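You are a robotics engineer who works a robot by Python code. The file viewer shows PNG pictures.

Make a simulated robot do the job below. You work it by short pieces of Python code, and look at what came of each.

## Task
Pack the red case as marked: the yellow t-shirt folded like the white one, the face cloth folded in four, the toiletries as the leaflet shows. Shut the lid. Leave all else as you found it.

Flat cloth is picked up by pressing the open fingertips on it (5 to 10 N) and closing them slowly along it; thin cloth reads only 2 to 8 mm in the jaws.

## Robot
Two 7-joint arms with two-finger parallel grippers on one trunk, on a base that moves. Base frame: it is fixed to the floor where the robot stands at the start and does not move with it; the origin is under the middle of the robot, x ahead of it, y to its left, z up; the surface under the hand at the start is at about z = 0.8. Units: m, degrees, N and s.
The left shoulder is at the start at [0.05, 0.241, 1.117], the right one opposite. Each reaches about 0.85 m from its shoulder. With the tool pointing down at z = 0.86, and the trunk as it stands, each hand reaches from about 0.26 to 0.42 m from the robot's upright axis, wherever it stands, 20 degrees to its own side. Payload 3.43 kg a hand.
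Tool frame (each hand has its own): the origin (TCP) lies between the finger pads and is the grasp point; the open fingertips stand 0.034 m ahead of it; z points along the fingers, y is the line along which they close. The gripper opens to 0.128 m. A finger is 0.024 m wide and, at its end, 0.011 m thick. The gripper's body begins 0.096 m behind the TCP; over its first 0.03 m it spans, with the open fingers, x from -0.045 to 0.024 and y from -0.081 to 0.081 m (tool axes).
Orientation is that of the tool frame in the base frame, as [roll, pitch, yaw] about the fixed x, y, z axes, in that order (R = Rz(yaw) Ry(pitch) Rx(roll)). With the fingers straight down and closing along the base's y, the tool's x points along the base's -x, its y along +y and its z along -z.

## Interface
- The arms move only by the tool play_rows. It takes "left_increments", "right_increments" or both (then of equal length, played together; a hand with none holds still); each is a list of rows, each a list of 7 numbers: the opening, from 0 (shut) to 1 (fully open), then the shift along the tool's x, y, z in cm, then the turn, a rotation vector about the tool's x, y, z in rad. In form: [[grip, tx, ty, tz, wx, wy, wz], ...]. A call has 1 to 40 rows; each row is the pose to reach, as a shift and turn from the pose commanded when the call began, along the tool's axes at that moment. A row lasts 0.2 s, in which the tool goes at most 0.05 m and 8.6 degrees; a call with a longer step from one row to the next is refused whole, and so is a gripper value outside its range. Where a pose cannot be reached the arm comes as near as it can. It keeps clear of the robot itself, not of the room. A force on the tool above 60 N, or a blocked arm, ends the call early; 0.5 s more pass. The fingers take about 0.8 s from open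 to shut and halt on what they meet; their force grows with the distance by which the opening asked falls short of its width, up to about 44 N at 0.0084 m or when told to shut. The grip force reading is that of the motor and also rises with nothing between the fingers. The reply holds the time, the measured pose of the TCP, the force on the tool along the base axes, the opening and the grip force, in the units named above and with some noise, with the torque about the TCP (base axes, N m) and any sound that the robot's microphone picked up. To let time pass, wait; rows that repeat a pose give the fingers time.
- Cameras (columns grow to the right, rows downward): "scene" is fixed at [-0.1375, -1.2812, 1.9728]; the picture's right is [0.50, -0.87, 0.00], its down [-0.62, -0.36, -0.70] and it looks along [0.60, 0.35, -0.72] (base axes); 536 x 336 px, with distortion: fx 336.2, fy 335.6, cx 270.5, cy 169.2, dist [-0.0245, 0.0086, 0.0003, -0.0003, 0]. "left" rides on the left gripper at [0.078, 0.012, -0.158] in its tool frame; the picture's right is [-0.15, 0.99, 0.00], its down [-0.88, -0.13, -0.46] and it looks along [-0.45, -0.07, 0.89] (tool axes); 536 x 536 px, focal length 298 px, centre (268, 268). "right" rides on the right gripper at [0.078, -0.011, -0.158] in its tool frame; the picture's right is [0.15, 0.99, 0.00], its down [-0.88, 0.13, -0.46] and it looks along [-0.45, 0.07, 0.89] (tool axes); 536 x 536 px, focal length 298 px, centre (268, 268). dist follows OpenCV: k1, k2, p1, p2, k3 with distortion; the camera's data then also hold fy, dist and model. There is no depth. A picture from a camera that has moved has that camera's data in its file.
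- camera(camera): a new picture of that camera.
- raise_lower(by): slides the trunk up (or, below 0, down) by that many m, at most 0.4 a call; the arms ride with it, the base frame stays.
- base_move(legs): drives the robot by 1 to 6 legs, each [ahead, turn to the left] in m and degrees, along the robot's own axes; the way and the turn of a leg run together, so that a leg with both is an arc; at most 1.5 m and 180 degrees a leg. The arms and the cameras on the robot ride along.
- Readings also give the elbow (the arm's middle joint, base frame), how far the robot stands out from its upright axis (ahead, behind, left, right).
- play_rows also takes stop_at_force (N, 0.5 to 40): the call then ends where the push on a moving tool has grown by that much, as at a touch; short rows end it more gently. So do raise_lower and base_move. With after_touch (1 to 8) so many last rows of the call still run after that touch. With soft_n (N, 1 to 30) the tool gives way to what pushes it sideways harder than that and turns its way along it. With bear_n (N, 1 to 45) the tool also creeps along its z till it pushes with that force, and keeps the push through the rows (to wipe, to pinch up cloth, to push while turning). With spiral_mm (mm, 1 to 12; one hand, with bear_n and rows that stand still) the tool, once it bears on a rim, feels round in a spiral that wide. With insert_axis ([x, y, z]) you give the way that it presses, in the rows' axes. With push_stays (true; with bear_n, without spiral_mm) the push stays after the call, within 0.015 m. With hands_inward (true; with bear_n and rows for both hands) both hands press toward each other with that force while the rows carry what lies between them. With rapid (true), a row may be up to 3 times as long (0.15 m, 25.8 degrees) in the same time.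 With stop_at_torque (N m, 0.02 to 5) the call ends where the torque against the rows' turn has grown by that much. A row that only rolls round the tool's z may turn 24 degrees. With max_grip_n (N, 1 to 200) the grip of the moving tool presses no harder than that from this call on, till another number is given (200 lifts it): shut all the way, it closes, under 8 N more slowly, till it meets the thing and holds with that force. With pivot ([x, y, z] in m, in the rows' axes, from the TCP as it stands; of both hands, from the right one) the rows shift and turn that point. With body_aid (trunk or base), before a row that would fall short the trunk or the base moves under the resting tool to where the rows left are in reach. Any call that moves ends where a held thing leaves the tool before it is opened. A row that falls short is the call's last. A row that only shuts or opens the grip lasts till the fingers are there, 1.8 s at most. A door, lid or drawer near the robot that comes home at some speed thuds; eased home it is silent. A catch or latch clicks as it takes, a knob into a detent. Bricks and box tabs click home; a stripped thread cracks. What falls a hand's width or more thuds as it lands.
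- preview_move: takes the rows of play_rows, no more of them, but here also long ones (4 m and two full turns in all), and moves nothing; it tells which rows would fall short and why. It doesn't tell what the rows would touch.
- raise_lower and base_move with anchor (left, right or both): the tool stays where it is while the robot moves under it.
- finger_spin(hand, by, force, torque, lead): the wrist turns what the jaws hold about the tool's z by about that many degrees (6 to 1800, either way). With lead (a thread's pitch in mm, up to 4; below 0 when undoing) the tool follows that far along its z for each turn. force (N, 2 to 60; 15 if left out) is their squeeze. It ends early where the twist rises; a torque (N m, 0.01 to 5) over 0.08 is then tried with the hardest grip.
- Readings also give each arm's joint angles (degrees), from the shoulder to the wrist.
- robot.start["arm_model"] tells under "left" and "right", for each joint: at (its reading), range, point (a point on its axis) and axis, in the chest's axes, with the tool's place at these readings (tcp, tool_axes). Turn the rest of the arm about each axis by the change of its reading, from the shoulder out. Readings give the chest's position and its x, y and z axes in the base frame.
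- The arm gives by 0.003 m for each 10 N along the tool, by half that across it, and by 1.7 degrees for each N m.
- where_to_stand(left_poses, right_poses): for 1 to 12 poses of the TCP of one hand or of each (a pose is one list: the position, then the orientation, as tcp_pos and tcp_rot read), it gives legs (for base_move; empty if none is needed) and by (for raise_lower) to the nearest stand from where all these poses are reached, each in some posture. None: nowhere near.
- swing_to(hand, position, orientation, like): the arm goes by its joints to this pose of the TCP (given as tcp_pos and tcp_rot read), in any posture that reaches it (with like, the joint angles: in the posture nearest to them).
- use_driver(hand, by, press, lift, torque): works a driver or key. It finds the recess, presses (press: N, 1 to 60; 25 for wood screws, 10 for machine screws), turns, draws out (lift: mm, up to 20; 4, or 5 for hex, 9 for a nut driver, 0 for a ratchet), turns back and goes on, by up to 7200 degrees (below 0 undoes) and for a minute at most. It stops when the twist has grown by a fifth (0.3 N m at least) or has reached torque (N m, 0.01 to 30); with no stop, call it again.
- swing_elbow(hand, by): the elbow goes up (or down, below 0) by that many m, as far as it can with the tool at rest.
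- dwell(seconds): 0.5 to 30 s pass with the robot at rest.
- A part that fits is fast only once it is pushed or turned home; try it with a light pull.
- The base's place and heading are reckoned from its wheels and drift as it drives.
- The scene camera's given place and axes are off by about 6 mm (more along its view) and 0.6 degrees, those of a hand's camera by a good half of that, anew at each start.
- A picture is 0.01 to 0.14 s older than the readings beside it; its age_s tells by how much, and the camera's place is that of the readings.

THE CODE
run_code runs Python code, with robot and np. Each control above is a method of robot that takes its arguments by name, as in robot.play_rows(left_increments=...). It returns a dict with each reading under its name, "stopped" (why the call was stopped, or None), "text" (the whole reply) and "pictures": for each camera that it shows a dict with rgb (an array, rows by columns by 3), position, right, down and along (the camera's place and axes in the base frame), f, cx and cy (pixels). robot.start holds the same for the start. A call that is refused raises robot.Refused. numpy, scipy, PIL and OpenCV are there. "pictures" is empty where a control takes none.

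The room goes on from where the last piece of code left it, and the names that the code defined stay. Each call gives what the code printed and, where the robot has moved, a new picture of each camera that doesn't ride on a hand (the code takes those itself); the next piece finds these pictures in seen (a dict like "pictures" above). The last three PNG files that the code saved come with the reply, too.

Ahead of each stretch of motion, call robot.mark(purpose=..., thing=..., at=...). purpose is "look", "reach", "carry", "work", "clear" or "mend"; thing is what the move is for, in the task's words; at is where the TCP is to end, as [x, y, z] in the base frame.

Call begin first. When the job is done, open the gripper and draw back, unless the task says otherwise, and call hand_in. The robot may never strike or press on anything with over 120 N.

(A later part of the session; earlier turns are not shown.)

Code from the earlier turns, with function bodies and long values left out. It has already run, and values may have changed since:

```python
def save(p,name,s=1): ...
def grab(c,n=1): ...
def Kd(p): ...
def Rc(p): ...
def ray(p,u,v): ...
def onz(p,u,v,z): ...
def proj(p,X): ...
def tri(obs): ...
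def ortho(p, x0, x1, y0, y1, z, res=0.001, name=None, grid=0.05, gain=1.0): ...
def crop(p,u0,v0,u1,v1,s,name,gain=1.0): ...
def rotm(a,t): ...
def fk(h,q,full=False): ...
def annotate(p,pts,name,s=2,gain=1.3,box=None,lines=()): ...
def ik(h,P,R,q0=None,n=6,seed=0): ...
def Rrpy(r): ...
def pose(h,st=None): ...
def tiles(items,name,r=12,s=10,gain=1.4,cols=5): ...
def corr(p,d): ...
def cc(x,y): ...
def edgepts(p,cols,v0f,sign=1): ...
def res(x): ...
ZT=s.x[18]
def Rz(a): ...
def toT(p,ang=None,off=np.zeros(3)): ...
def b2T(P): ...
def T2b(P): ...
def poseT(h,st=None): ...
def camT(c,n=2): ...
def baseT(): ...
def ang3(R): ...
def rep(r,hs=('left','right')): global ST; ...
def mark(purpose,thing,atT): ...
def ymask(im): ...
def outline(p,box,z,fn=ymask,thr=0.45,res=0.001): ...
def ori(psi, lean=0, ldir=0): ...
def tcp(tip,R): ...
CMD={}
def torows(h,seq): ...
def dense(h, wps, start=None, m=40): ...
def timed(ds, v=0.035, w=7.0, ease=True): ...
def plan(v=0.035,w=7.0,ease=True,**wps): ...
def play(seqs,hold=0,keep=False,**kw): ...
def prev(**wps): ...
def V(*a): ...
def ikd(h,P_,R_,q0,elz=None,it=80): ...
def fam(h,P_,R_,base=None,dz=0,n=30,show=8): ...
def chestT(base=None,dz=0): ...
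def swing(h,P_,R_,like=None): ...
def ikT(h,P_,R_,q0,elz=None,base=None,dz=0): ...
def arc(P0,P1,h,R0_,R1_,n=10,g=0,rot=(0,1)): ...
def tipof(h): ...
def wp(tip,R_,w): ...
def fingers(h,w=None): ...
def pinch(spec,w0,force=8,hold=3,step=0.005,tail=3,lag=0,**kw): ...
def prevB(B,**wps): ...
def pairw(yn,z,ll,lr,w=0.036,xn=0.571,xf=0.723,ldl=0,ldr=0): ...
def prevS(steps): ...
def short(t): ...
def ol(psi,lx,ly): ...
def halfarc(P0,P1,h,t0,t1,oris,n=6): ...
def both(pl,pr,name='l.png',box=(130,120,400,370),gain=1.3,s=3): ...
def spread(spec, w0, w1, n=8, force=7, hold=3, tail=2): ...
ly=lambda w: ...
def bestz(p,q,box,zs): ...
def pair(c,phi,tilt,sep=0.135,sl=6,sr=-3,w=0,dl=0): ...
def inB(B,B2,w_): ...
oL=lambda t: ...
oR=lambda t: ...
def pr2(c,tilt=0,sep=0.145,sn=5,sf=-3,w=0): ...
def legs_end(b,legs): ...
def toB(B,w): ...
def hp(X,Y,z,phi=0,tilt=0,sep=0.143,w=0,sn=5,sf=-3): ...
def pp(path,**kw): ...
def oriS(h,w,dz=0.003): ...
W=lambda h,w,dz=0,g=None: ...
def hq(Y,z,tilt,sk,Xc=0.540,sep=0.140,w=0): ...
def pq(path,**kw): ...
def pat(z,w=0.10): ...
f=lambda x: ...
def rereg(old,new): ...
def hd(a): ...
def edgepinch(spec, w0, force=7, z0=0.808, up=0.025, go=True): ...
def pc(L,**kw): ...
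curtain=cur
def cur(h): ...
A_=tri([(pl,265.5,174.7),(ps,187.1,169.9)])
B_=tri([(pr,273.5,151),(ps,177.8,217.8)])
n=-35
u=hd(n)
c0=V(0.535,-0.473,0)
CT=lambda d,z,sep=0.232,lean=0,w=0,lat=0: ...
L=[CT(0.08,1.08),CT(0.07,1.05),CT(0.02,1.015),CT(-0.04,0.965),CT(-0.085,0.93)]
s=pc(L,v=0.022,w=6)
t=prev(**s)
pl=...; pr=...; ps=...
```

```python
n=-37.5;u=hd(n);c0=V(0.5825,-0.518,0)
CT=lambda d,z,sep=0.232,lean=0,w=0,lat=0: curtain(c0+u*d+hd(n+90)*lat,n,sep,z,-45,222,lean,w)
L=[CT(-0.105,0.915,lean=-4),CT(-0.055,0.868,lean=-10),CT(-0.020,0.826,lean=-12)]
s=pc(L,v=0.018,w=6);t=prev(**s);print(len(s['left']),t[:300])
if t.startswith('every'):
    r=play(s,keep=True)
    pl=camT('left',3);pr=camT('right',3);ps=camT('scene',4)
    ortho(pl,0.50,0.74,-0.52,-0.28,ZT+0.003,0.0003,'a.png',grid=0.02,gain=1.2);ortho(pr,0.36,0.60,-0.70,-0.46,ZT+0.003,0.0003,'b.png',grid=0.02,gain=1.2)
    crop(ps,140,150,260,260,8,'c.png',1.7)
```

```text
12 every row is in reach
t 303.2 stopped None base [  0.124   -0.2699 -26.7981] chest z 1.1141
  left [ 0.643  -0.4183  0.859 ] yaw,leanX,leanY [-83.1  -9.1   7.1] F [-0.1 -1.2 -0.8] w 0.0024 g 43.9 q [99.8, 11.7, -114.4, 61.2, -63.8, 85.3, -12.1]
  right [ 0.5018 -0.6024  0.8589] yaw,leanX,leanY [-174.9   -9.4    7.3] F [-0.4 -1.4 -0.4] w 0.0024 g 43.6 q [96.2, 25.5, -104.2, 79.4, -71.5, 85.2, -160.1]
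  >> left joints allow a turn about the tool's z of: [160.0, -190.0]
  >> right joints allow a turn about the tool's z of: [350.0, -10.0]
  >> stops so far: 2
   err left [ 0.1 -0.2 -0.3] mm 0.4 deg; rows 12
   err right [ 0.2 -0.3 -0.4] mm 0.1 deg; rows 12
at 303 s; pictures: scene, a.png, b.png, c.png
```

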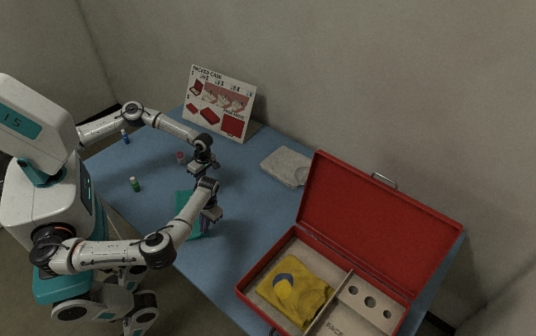

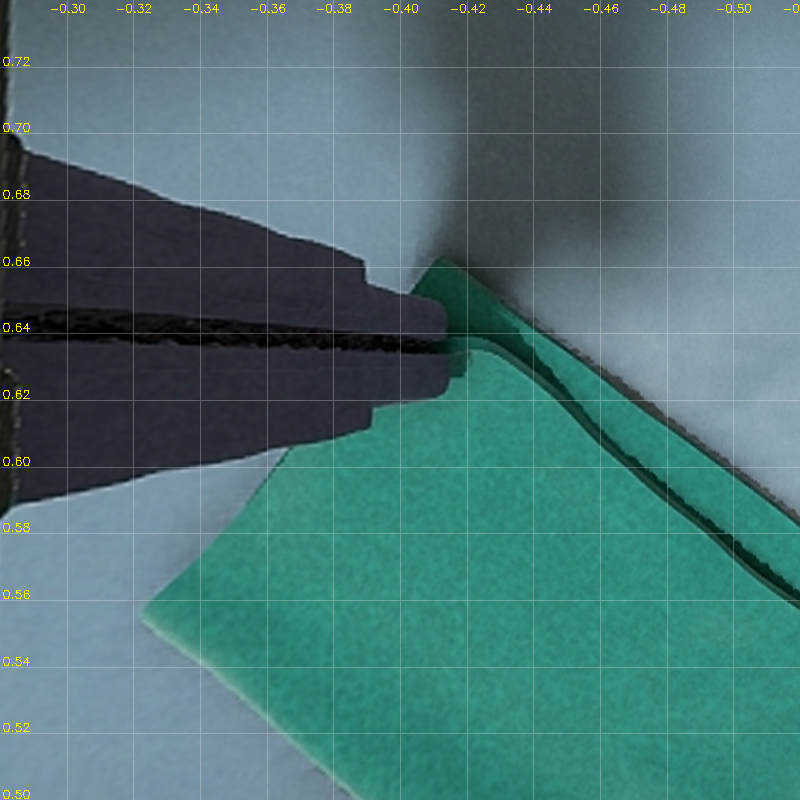

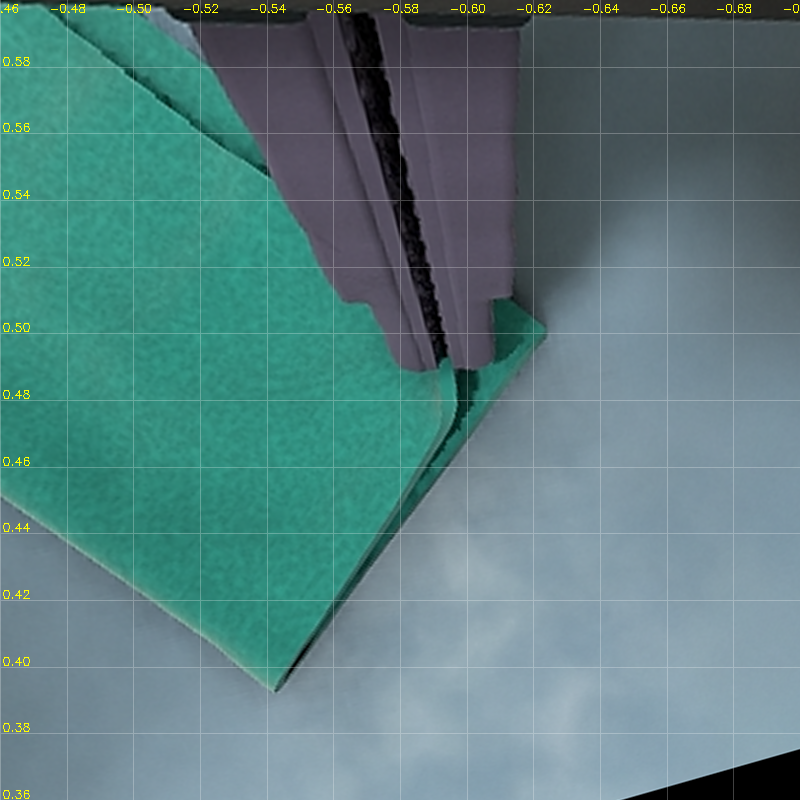

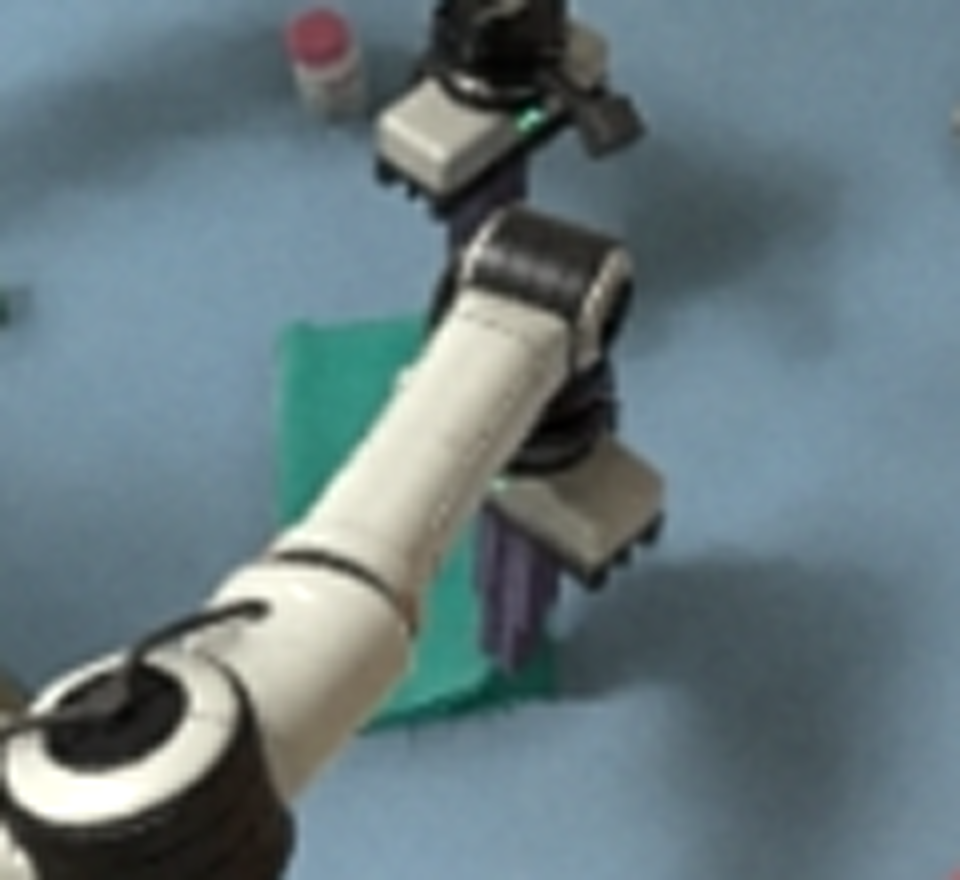

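```python
s0=[CT(-0.013,0.823,lean=-12),CT(-0.006,0.819,lean=-12),CT(-0.006,0.818,lean=-12,w=0.012),CT(-0.006,0.818,lean=-12,w=0.022),CT(-0.006,0.819,lean=-12,w=0.028),CT(-0.005,0.835,lean=-11,w=0.03),CT(-0.008,0.86,0.236,lean=-8,w=0.032)]
s={'left':[x[0] for x in s0],'right':[x[1] for x in s0]}
t=prev(**s);print(t[:300])
if t.startswith('every'):
    r=play(s,keep=True)
    pl=camT('left',3);pr=camT('right',3);ps=camT('scene',4)
    ortho(pl,0.50,0.74,-0.52,-0.28,ZT+0.003,0.0003,'a.png',grid=0.02,gain=1.2);ortho(pr,0.36,0.60,-0.70,-0.46,ZT+0.003,0.0003,'b.png',grid=0.02,gain=1.2)
    crop(ps,140,150,260,260,8,'c.png',1.7)
```

```text
every row is in reach
t 305.3 stopped None base [  0.124   -0.2699 -26.7981] chest z 1.1167
  left [ 0.6522 -0.4217  0.8938] yaw,leanX,leanY [-82.8  -6.3   4.6] F [ 0.1 -0.6 -2.7] w 0.0322 g 0.0 q [104.1, 13.4, -114.3, 63.9, -63.5, 84.3, -11.2]
  right [ 0.5082 -0.6095  0.8937] yaw,leanX,leanY [-175.1   -6.1    4.9] F [ 1.5 -1.1 -0.7] w 0.0322 g 0.1 q [99.8, 26.8, -102.9, 81.9, -73.0, 86.3, -158.4]
  >> left joints allow a turn about the tool's z of: [160.0, -190.0]
  >> right joints allow a turn about the tool's z of: [350.0, -10.0]
  >> stops so far: 2
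   err left [0.4 0.7 0.1] mm 0.2 deg; rows 7
   err right [0.1 0.2 0. ] mm 0.3 deg; rows 7
at 305 s; pictures: scene, a.png, b.png, c.png
```

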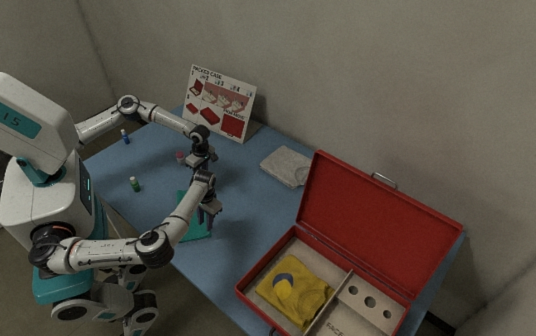

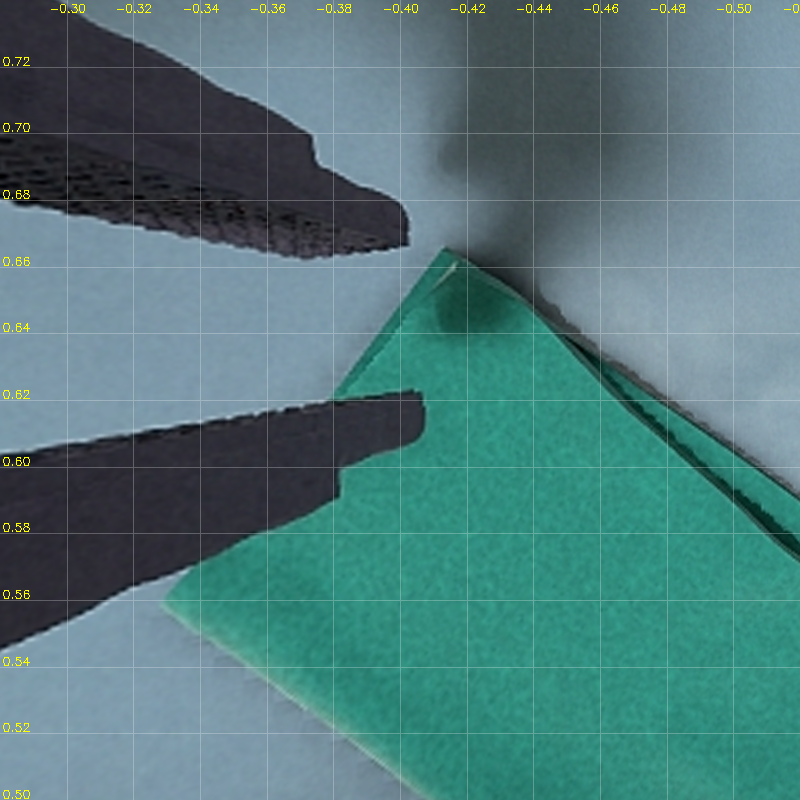

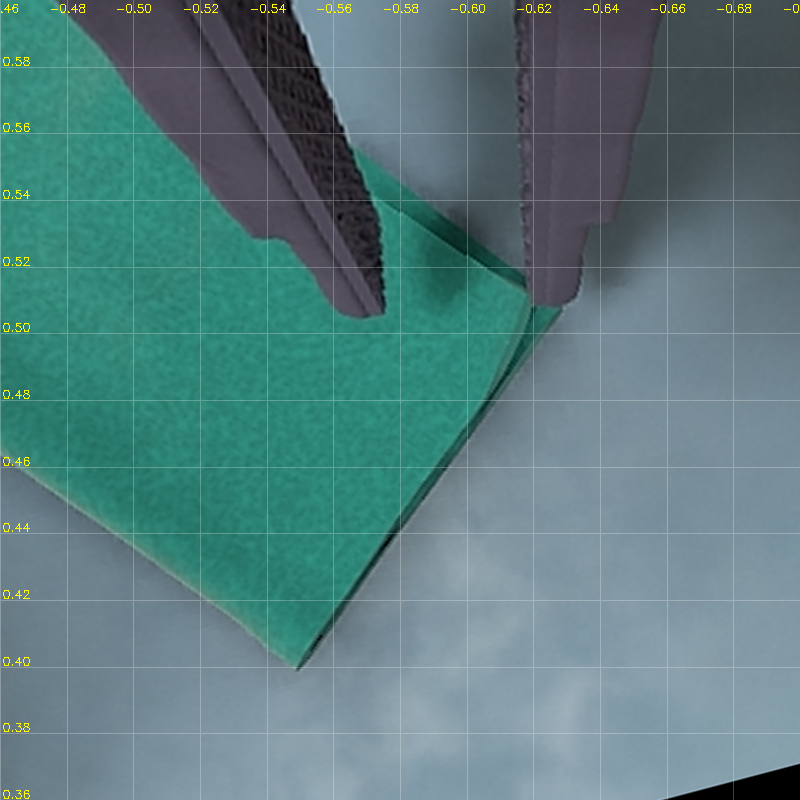

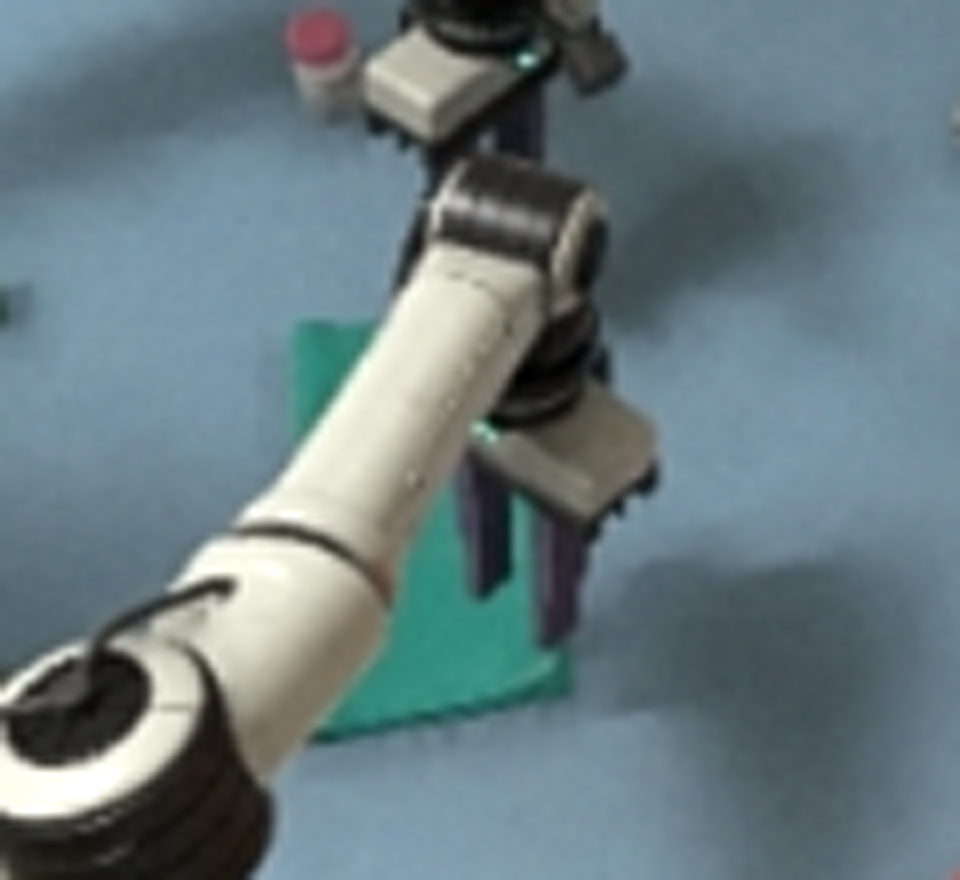

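```python
FL=V(0.666,-0.414,0);FRc=V(0.507,-0.629,0);NL=V(0.561,-0.330,0);NR=V(0.400,-0.549,0)
n=-36.5;u=hd(n);e=hd(n+90);cc=(FL+FRc+NL+NR)/4;print(cc,(FL-cc)@e,(NL-cc)@e,(FRc-cc)@e,(NR-cc)@e,(FL-cc)@u,(NL-cc)@u,(FRc-cc)@u,(NR-cc)@u)
def p2(s_,z,tilt=0,w=0,sep=0.09,du=-0.001):
    # tilt>0: fingers point toward +e
    nn,ff=pair(cc+e*s_+u*du+V(0,0,z),n,tilt,sep,15,-6,w);return ff,nn
b=baseT()
for hh in (b[2],-33,-37):
    B=(b[0],b[1],hh)
    for tl in (8,0,-8):
        st=[(b,*p2(0.12,0.87,-4,0.035)),(b,*p2(0.12,0.803,-6,0.035)),(b,*p2(0.06,0.88)),(b,*p2(0.0,0.91)),(B,*p2(0,0.91)),(B,*p2(-0.06,0.87,tl)),(B,*p2(-0.112,0.82,tl))]
        print(round(hh),tl,short(prevS(st)))
```

```text
[ 0.5335 -0.4805  0.    ] 0.13227050047559777 0.13733808415855314 -0.13513554765056726 -0.13447303698358343 0.06695531871281711 -0.06741476573910334 0.06702897702621792 -0.0665695299999316
-27 8 left hand would fall short: row 7 (row 7: the arm would meet the robot's body; short by 0.06 m and 0.0 degrees
-27 0 left hand would fall short: row 7 (row 7: the arm would meet the robot's body; short by 0.024 m and 0.0 degrees
-27 -8 every row is in reach
-33 8 every row is in reach
-33 0 every row is in reach
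-33 -8 every row is in reach
-37 8 every row is in reach
-37 0 every row is in reach
-37 -8 every row is in reach
at 305 s; pictures: scene
```

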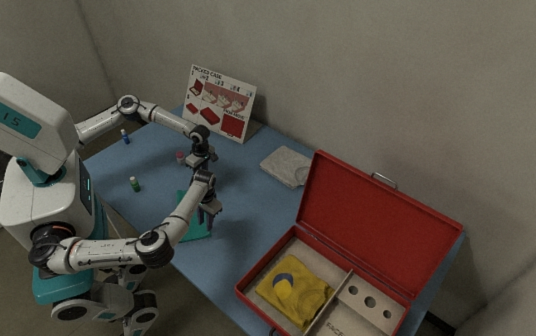

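```python
for hh in (b[2],-30,-32):
    B=(b[0],b[1],hh)
    for tl in (4,0,-3,-5):
        st=[(B,*p2(0.12,0.87,-4,0.035)),(B,*p2(0.12,0.803,-6,0.035)),(B,*p2(0.11,0.803,-11,0)),(B,*p2(0.06,0.88)),(B,*p2(0.0,0.91)),(B,*p2(-0.06,0.87,tl)),(B,*p2(-0.112,0.818,tl)),(B,*p2(-0.115,0.86,tl,0.03))]
        print(round(hh),tl,short(prevS(st)))
```

```text
-27 4 left hand would fall short: row 7, 8 (row 7: the arm would meet the robot's body; short by 0.037 m and 0.0 degrees | right hand would fall short: row 3 (row 3: the arm would meet the robot's body; short by 0.007 m and 5.0 degrees
-27 0 left hand would fall short: row 7, 8 (row 7: the arm would meet the robot's body; short by 0.025 m and 0.0 degrees | right hand would fall short: row 3 (row 3: the arm would meet the robot's body; short by 0.007 m and 5.0 degrees
-27 -3 right hand would fall short: row 3 (row 3: the arm would meet the robot's body; short by 0.007 m and 5.0 degrees
-27 -5 right hand would fall short: row 3 (row 3: the arm would meet the robot's body; short by 0.007 m and 5.0 degrees
-30 4 right hand would fall short: row 1, 2, 3 (row 1: the arm would meet the robot's body; short by 0.012 m and 2.0 degrees
-30 0 right hand would fall short: row 1, 2, 3 (row 1: the arm would meet the robot's body; short by 0.012 m and 2.0 degrees
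-30 -3 right hand would fall short: row 1, 2, 3 (row 1: the arm would meet the robot's body; short by 0.012 m and 2.0 degrees
-30 -5 right hand would fall short: row 1, 2, 3 (row 1: the arm would meet the robot's body; short by 0.012 m and 2.0 degrees
-32 4 right hand would fall short: row 1, 2, 3 (row 1: the arm would meet the robot's body; short by 0.022 m and 3.0 degrees
-32 0 right hand would fall short: row 1, 2, 3 (row 1: the arm would meet the robot's body; short by 0.022 m and 3.0 degrees
-32 -3 right hand would fall short: row 1, 2, 3 (row 1: the arm would meet the robot's body; short by 0.022 m and 3.0 degrees
-32 -5 right hand would fall short: row 1, 2, 3 (row 1: the arm would meet the robot's body; short by 0.022 m and 3.0 degrees
at 305 s; pictures: scene
```

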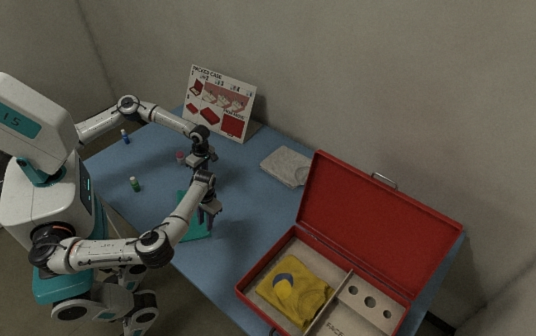

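```python
mark('reach','face cloth (left end, both layers)',cc+e*0.125+V(0,0,0.838))
l1,r1=p2(0.128,0.86,-4,0.032)
lm=wp(cc+e*0.135+u*0.075+V(0,0,0.885),ori(-58,-6,n),0.032);rm=wp(cc+e*0.0+u*-0.03+V(0,0,0.89),ori(165,8,n),0.032)
s=plan(left=[lm,l1],right=[rm,r1],v=0.035,w=7);t=prev(**s);print(len(s['left']),t[:300])
if t.startswith('every'):
    r=play(s,keep=True)
    pl=camT('left',3);pr=camT('right',3)
    ortho(pl,0.50,0.72,-0.48,-0.28,ZT+0.004,0.00025,'a.png',grid=0.02,gain=1.2);ortho(pr,0.50,0.72,-0.48,-0.28,ZT+0.004,0.00025,'b.png',grid=0.02,gain=1.2)
```

```text
10 every row is in reach
t 308.2 stopped None base [  0.124   -0.2699 -26.7981] chest z 1.116
  left [ 0.6492 -0.4043  0.8941] yaw,leanX,leanY [-36.9  -6.9   0.4] F [ 1.7 -1.5  0. ] w 0.0322 g 0.0 q [107.7, 19.2, -118.1, 72.3, -60.0, 77.7, 34.3]
  right [ 0.5664 -0.3431  0.8926] yaw,leanX,leanY [144.5   9.7 -12. ] F [-1.4 -1.3  1.7] w 0.0322 g 0.0 q [96.3, -16.0, -95.9, 73.2, -96.3, 90.7, -81.5]
  >> left joints allow a turn about the tool's z of: [210.0, -150.0]
  >> right joints allow a turn about the tool's z of: [260.0, -90.0]
  >> stops so far: 2
   err left [-0.  -0.3  0.4] mm 0.3 deg; rows 10
   err right [-0.5  0.1 -0.2] mm 0.1 deg; rows 10
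at 308 s; pictures: scene, a.png, b.png
```

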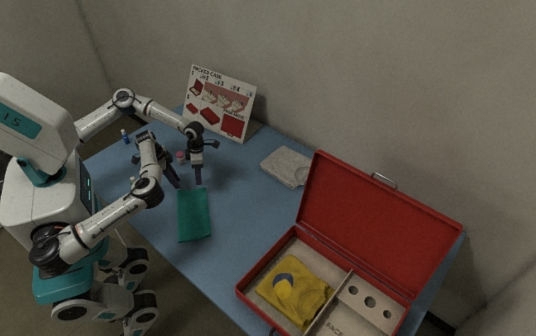

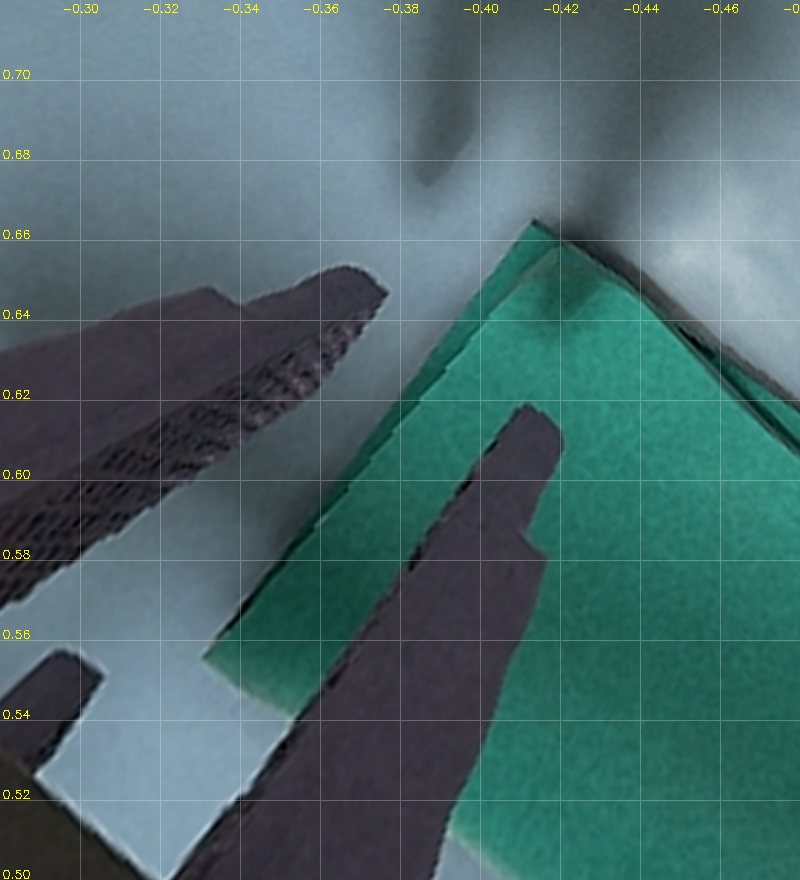

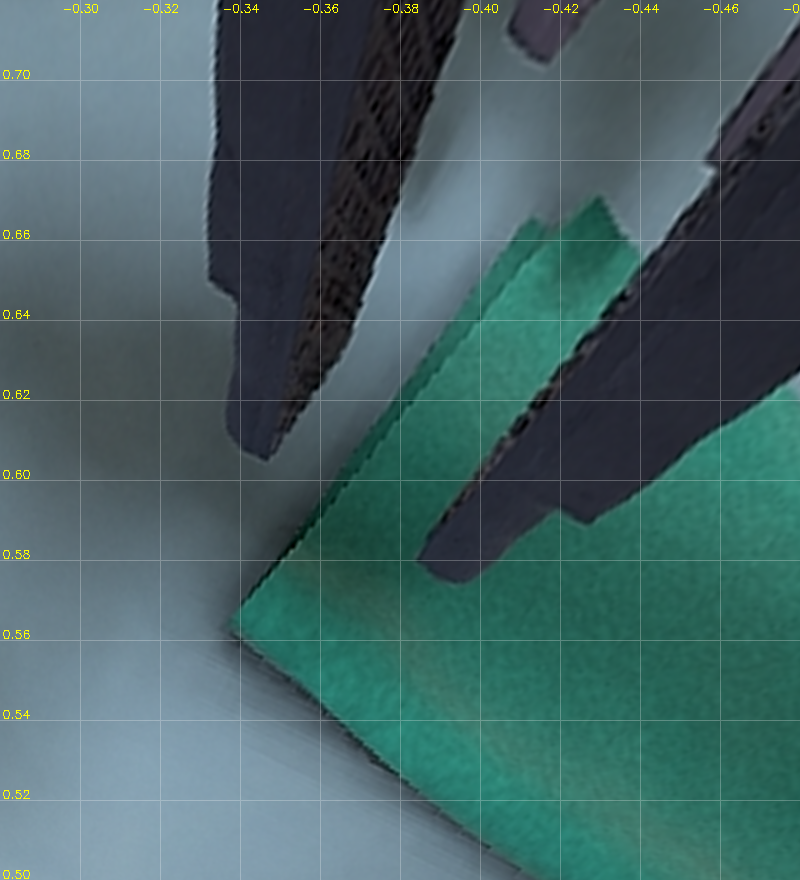

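```python
def Q(s_,z,tilt,w,sep=0.088): return p2(s_,z,tilt,w,sep,0.001)
def Wq(w,dz=0):
    t=-min(7,np.degrees(np.arctan(0.004/(max(w,0.013)+0.011))))
    f_,_=Q(0.1095+max(w,0.006)/2,0.8085+dz,t,w);_,n_=Q(0.111+max(w,0.006)/2,0.811+dz,t,w);return f_,n_
w0=0.031
s=pc([Wq(w0,0.025),Wq(w0)],v=0.022,w=6)
ws=list(np.linspace(w0,0.013,5)[1:])+[0]*3
P2=[Wq(w0)]*3+[Wq(w) for w in ws]
t=prev(left=s['left']+[x[0] for x in P2],right=s['right']+[x[1] for x in P2]);print(t[:300])
if t.startswith('every'):
    play(s,keep=True)
    r=play({'left':[x[0] for x in P2],'right':[x[1] for x in P2]},bear_n=7)
    for h,x in zip(('left','right'),P2[-1]):
        P_,R_=poseT(h);CMD[h]=(P_+R_[:,2]*0.003,x[1]);print(tipof(h))
    pl=camT('left',2);pr=camT('right',2);both(pl,pr,'a.png')
```

```text
every row is in reach
t 309.7 stopped None base [  0.124   -0.2699 -26.7981] chest z 1.116
  left [ 0.6485 -0.4066  0.8424] yaw,leanX,leanY [-37.2  -7.9  -0.9] F [0.5 0.5 0. ] w 0.0322 g 0.1 q [102.0, 19.2, -118.9, 71.6, -62.2, 72.4, 33.4]
  right [ 0.5691 -0.3455  0.8441] yaw,leanX,leanY [144.8   8.9 -12.8] F [-0.2 -2.5 -0.5] w 0.0322 g 0.0 q [91.7, -17.4, -100.5, 70.5, -98.9, 87.3, -82.0]
  >> left joints allow a turn about the tool's z of: [210.0, -150.0]
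  >> right joints allow a turn about the tool's z of: [260.0, -60.0]
  >> stops so far: 2
   err left [-0.3 -0.3  0.2] mm 0.2 deg; rows 4
   err right [0.2 0.  0.4] mm 0.4 deg; rows 4
t 311.9 stopped None base [  0.124   -0.2699 -26.7981] chest z 1.1161
  left [ 0.6413 -0.4151  0.8389] yaw,leanX,leanY [-37.   -8.7  -2.1] F [0.6 2.2 6.7] w 0.0046 g 44.5 q [101.1, 18.7, -118.2, 71.4, -61.8, 71.5, 33.8]
  right [ 0.5645 -0.3562  0.8392] yaw,leanX,leanY [145.2   8.3 -14.4] F [-0.9 -2.3  6.6] w 0.0059 g 8.2 q [91.5, -16.6, -101.6, 71.5, -99.0, 87.8, -81.9]
  >> left joints allow a turn about the tool's z of: [210.0, -150.0]
  >> right joints allow a turn about the tool's z of: [260.0, -90.0]
  >> stops so far: 2
   err left [-0.6  0.5 -3.2] mm 0.4 deg; rows 10
   err right [ 2.5 -1.4 -4.4] mm 0.4 deg; rows 10
[ 0.63619274 -0.4163657   0.80531314]
[ 0.56944705 -0.36463962  0.806634  ]
at 312 s; pictures: scene, a.png
```

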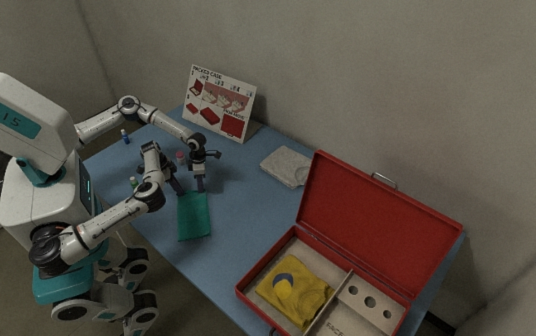

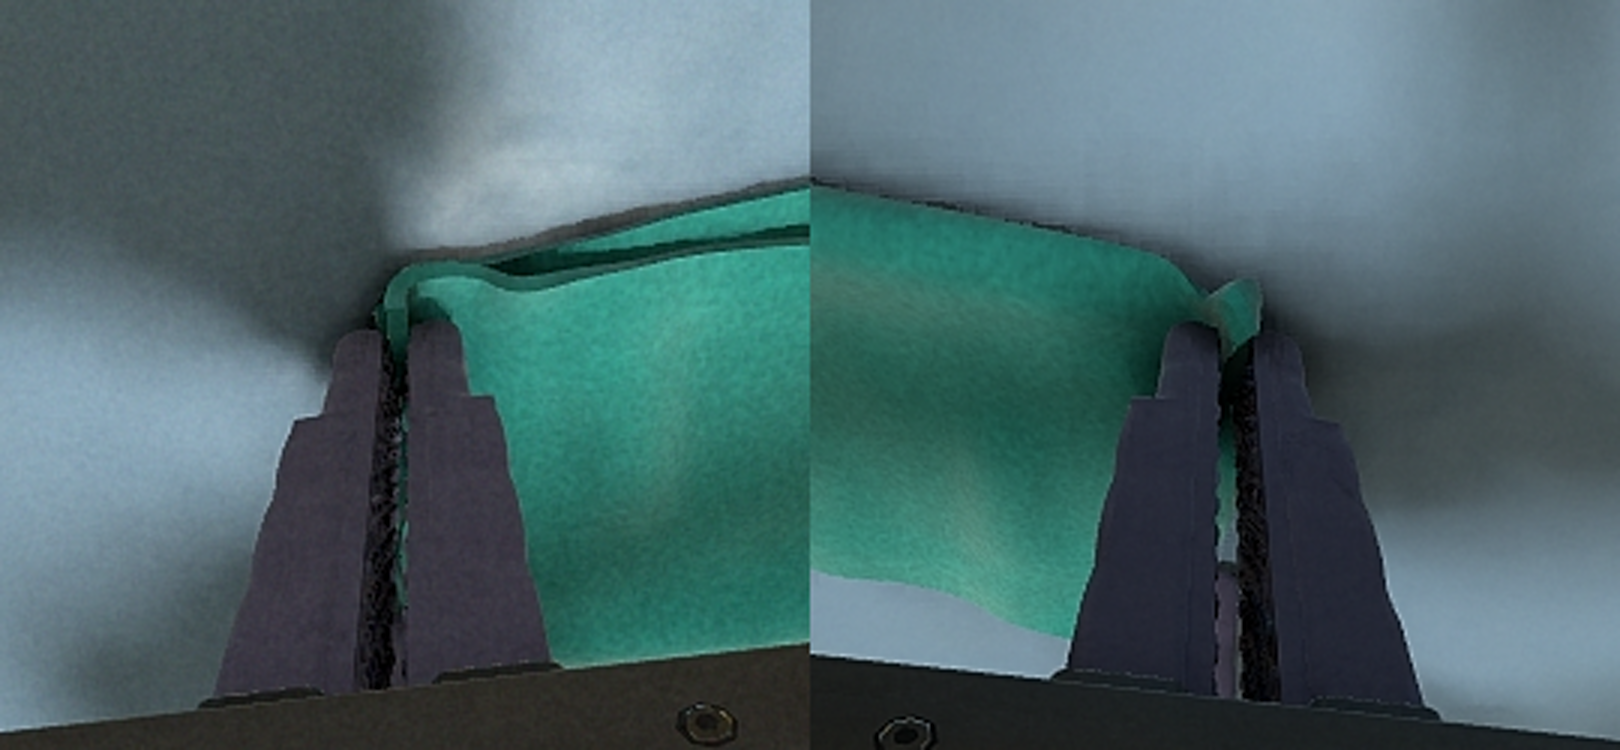

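```python
mark('work','face cloth (second fold)',cc-e*0.11+V(0,0,0.855))
L=[Q(0.098,0.838,-6,0,0.086),Q(0.06,0.88,-5,0,0.086),Q(0.0,0.897,-3,0,0.086),Q(-0.06,0.872,-3,0,0.086),Q(-0.100,0.832,-4,0,0.086)]
s=pc(L,v=0.018,w=6);t=prev(**s);print(len(s['left']),t[:300])
if t.startswith('every'):
    r=play(s,keep=True)
    pl=camT('left',3);pr=camT('right',3);ps=camT('scene',4)
    ortho(pl,0.37,0.63,-0.68,-0.40,ZT+0.004,0.0003,'a.png',grid=0.02,gain=1.2);ortho(pr,0.37,0.63,-0.68,-0.40,ZT+0.004,0.0003,'b.png',grid=0.02,gain=1.2)
    crop(ps,140,150,260,260,8,'c.png',1.7)
```

```text
18 every row is in reach
t 315.9 stopped None base [  0.124   -0.2699 -26.7981] chest z 1.116
  left [ 0.5117 -0.5877  0.8637] yaw,leanX,leanY [-37.1  -7.2   0.8] F [-2.9  2.2 -0.3] w 0.0042 g 44.8 q [98.8, -15.1, -113.1, 47.2, -58.9, 79.3, 46.2]
  right [ 0.4335 -0.5289  0.8644] yaw,leanX,leanY [144.6  10.2 -12.1] F [ 4.6 -3.6 -0.2] w 0.0056 g 7.9 q [95.9, 26.4, -100.7, 121.6, -103.8, 88.0, -74.7]
  >> left joints allow a turn about the tool's z of: [220.0, -100.0]
  >> right joints allow a turn about the tool's z of: [250.0, -100.0]
  >> stops so far: 2
   err left [-1.9 -0.4 -2. ] mm 0.4 deg; rows 18
   err right [-1.1 -0.1 -0.4] mm 0.6 deg; rows 18
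at 316 s; pictures: scene, a.png, b.png, c.png
```

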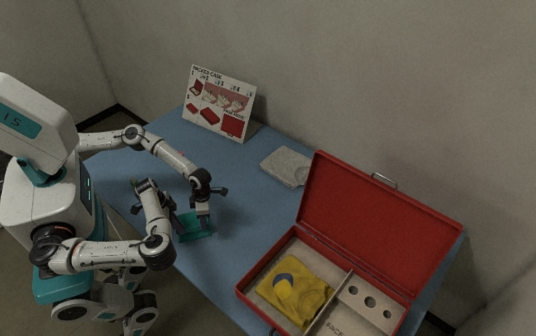

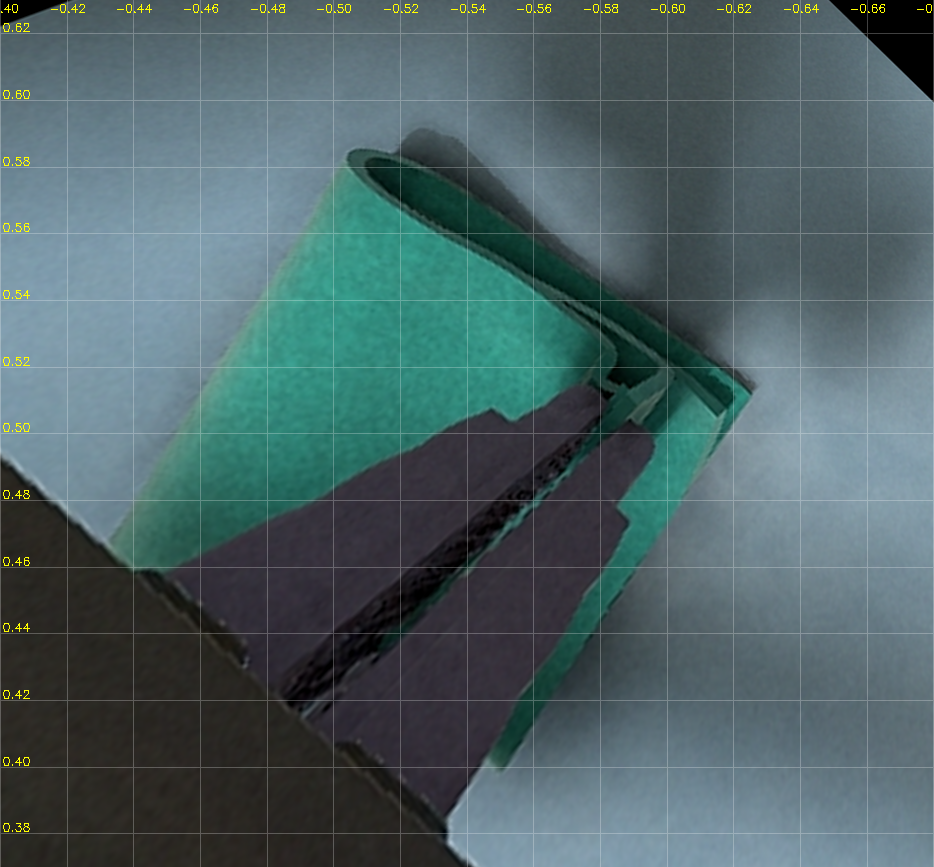

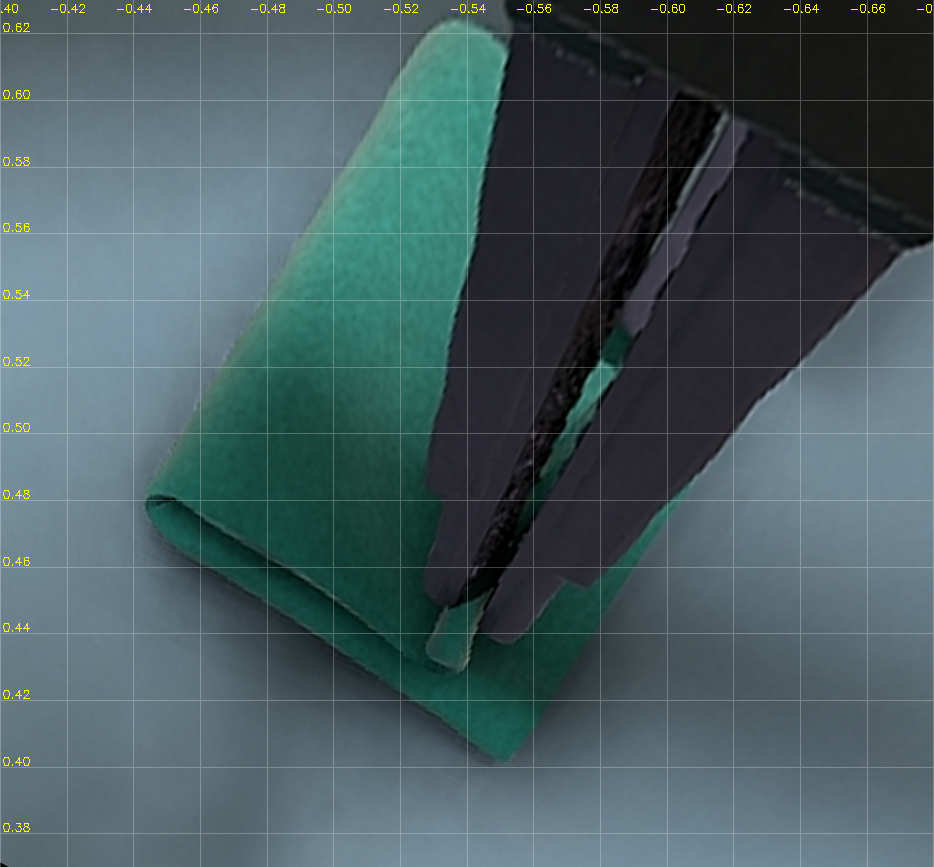

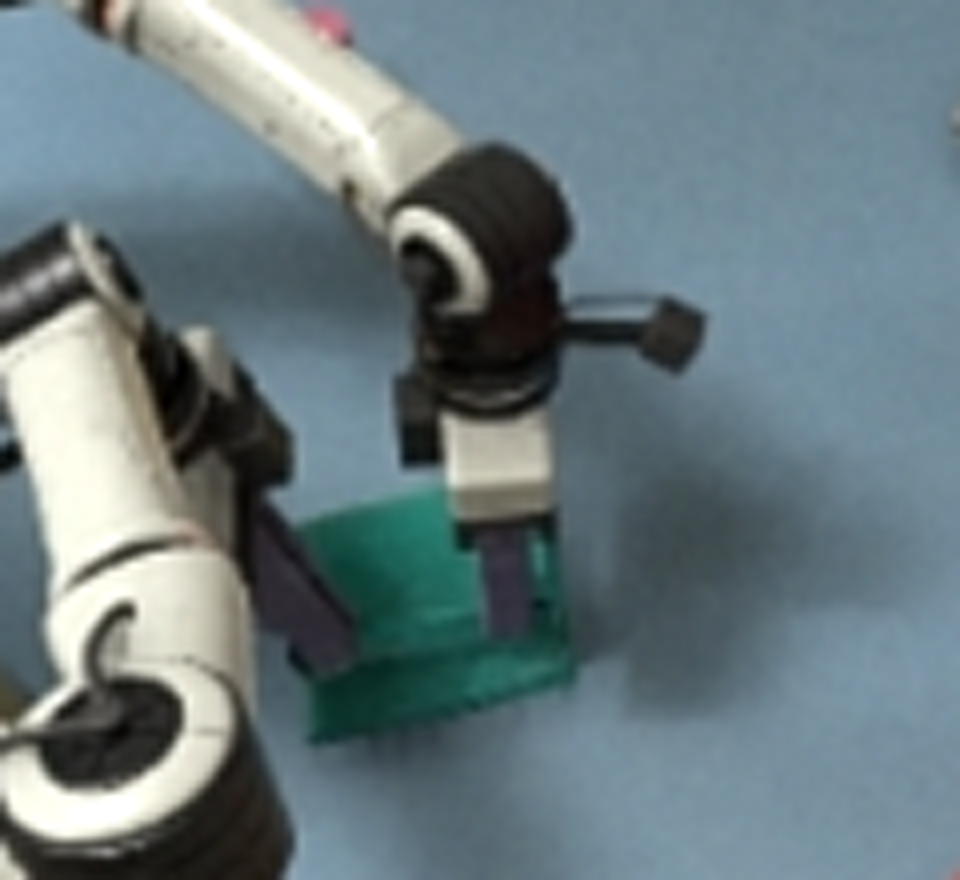

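```python
def Q2(s_,z,tilt,w):
    f_,_=p2(s_+0.003,z,tilt,w,0.083,0.003);_,n_=p2(s_-0.003,z+0.002,tilt,w,0.083,0.003);return f_,n_
s0=[Q2(-0.107,0.826,-5,0),Q2(-0.113,0.819,-6,0),Q2(-0.113,0.818,-6,0.014),Q2(-0.113,0.818,-6,0.024),Q2(-0.113,0.819,-6,0.03),Q2(-0.114,0.835,-6,0.032),Q2(-0.112,0.865,-6,0.032)]
s={'left':[x[0] for x in s0],'right':[x[1] for x in s0]}
t=prev(**s);print(t[:300])
if t.startswith('every'):
    r=play(s,keep=True)
    pl=camT('left',3);pr=camT('right',3);ps=camT('scene',4)
    ortho(pl,0.37,0.63,-0.68,-0.40,ZT+0.004,0.0003,'a.png',grid=0.02,gain=1.2);ortho(pr,0.37,0.63,-0.68,-0.40,ZT+0.004,0.0003,'b.png',grid=0.02,gain=1.2)
    crop(ps,140,150,260,260,8,'c.png',1.7)
```

```text
every row is in reach
t 317.9 stopped None base [  0.124   -0.2699 -26.7981] chest z 1.116
  left [ 0.5094 -0.5942  0.8975] yaw,leanX,leanY [-37.3  -8.2  -1.3] F [ 0.1 -0.2 -0.8] w 0.0333 g 0.1 q [101.5, -14.1, -110.2, 47.5, -57.5, 80.9, 46.1]
  right [ 0.4274 -0.5417  0.8984] yaw,leanX,leanY [144.8   8.6 -13.7] F [-0.5 -1.5 -2.3] w 0.0325 g 0.0 q [99.6, 27.9, -97.8, 121.8, -97.9, 92.0, -77.2]
  >> left joints allow a turn about the tool's z of: [220.0, -100.0]
  >> right joints allow a turn about the tool's z of: [250.0, -90.0]
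  >> stops so far: 2
   err left [-0.  -0.3 -1.1] mm 0.2 deg; rows 7
   err right [-1.7  0.4 -1.3] mm 0.4 deg; rows 7
at 318 s; pictures: scene, a.png, b.png, c.png
```

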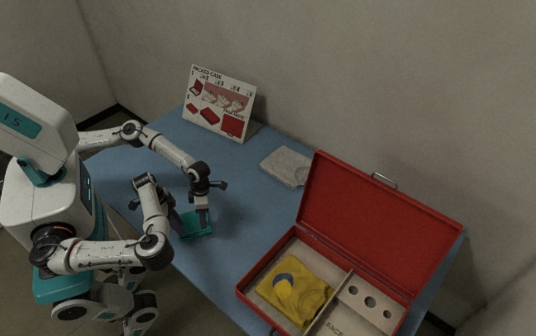

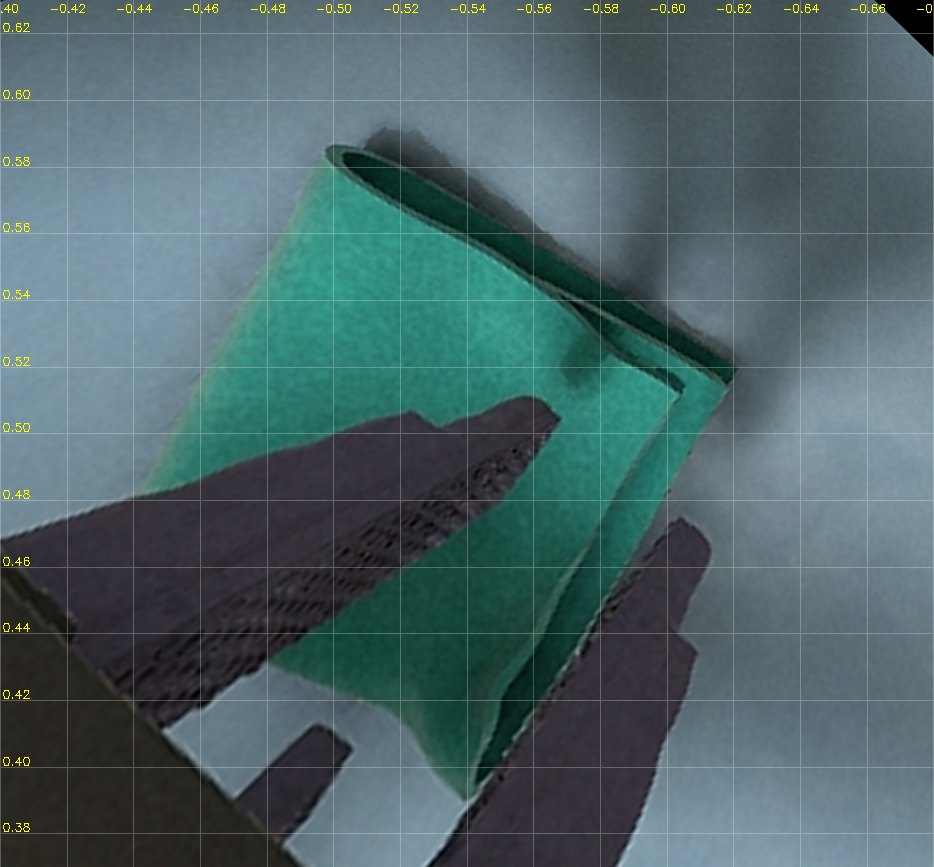

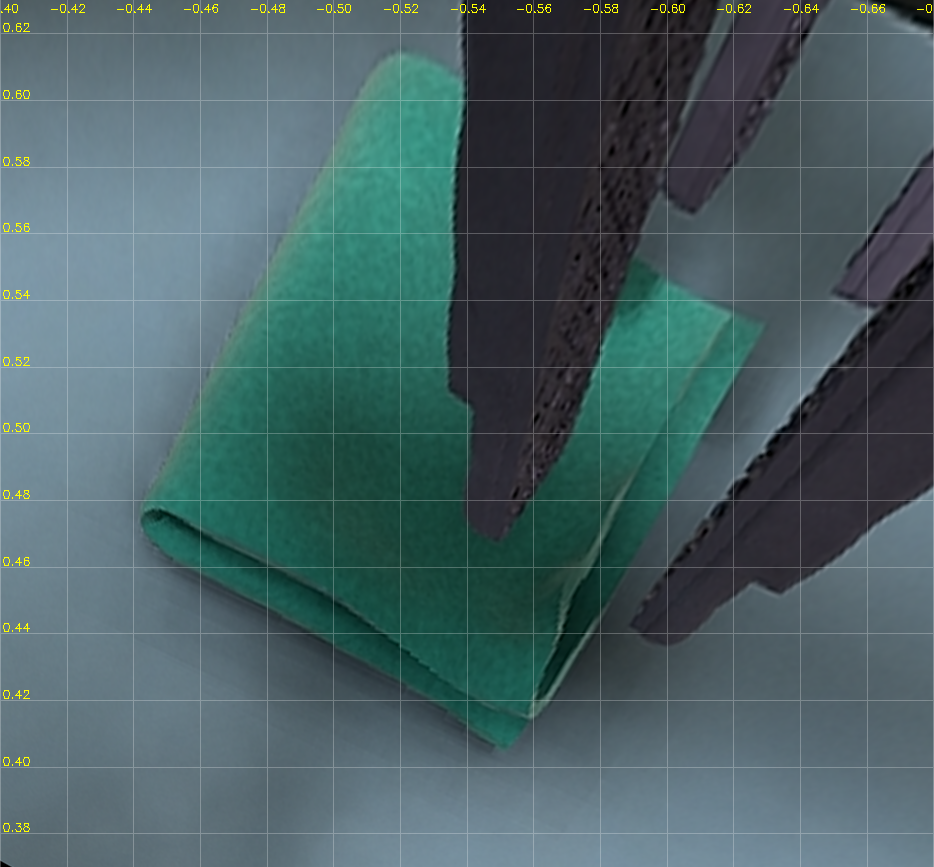

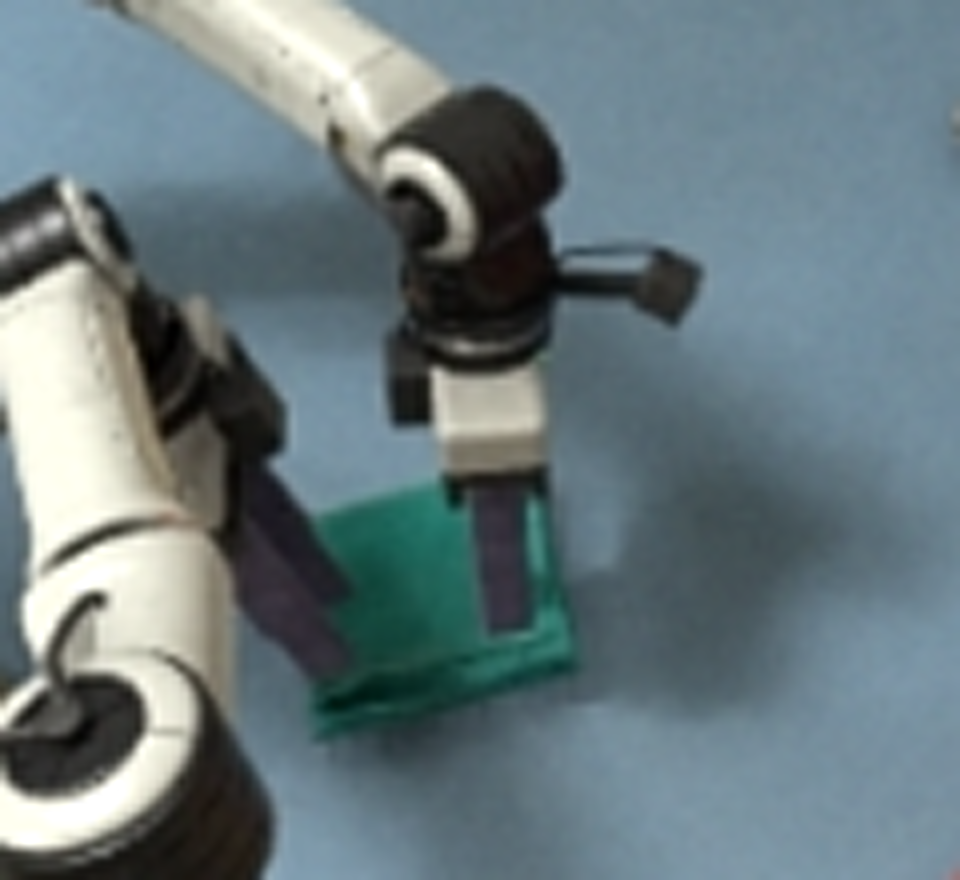

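```python
O=V(0.519,-0.621,0);aO=102
mark('reach','face cloth (four corners) and green bottle',O+V(0,0,0.84))
RO=ori(aO+90,8,aO);RG=ori(-110)
G0=V(0.45,-0.184,0)
s=plan(left=[wp(V(0.53,-0.50,0.92),ori(-50,-3,n),0.04),wp(V(0.50,-0.32,0.945),ori(-85),0.05),wp(G0+V(0,0,0.925),RG,0.05)],
       right=[wp(V(0.43,-0.56,0.885),ori(155,12,-45),0.036),wp(V(0.46,-0.59,0.885),ori(175,4,0),0.04),wp(O+hd(aO)*0.013+V(0,0,0.86),RO,0.042)],v=0.04,w=7)
t=prev(**s);print(len(s['left']),t[:300])
if t.startswith('every'):
    r=play(s,keep=True)
    pl=camT('left',4);pr=camT('right',4);LG=pl
    ortho(pr,0.44,0.60,-0.67,-0.51,ZT+0.004,0.0002,'a.png',grid=0.02,gain=1.2);save(pl,'b.png',2)
```

```text
14 left hand would fall short: row 14 (row 14: joint 4 at its end (1 is at the shoulder); short by 0.013 m and 2.0 degrees; the last pose is in reach with the trunk moved by -0.05 m; with body_aid the robot looks for a place from which the rows are in reach)
at 318 s; pictures: scene
```

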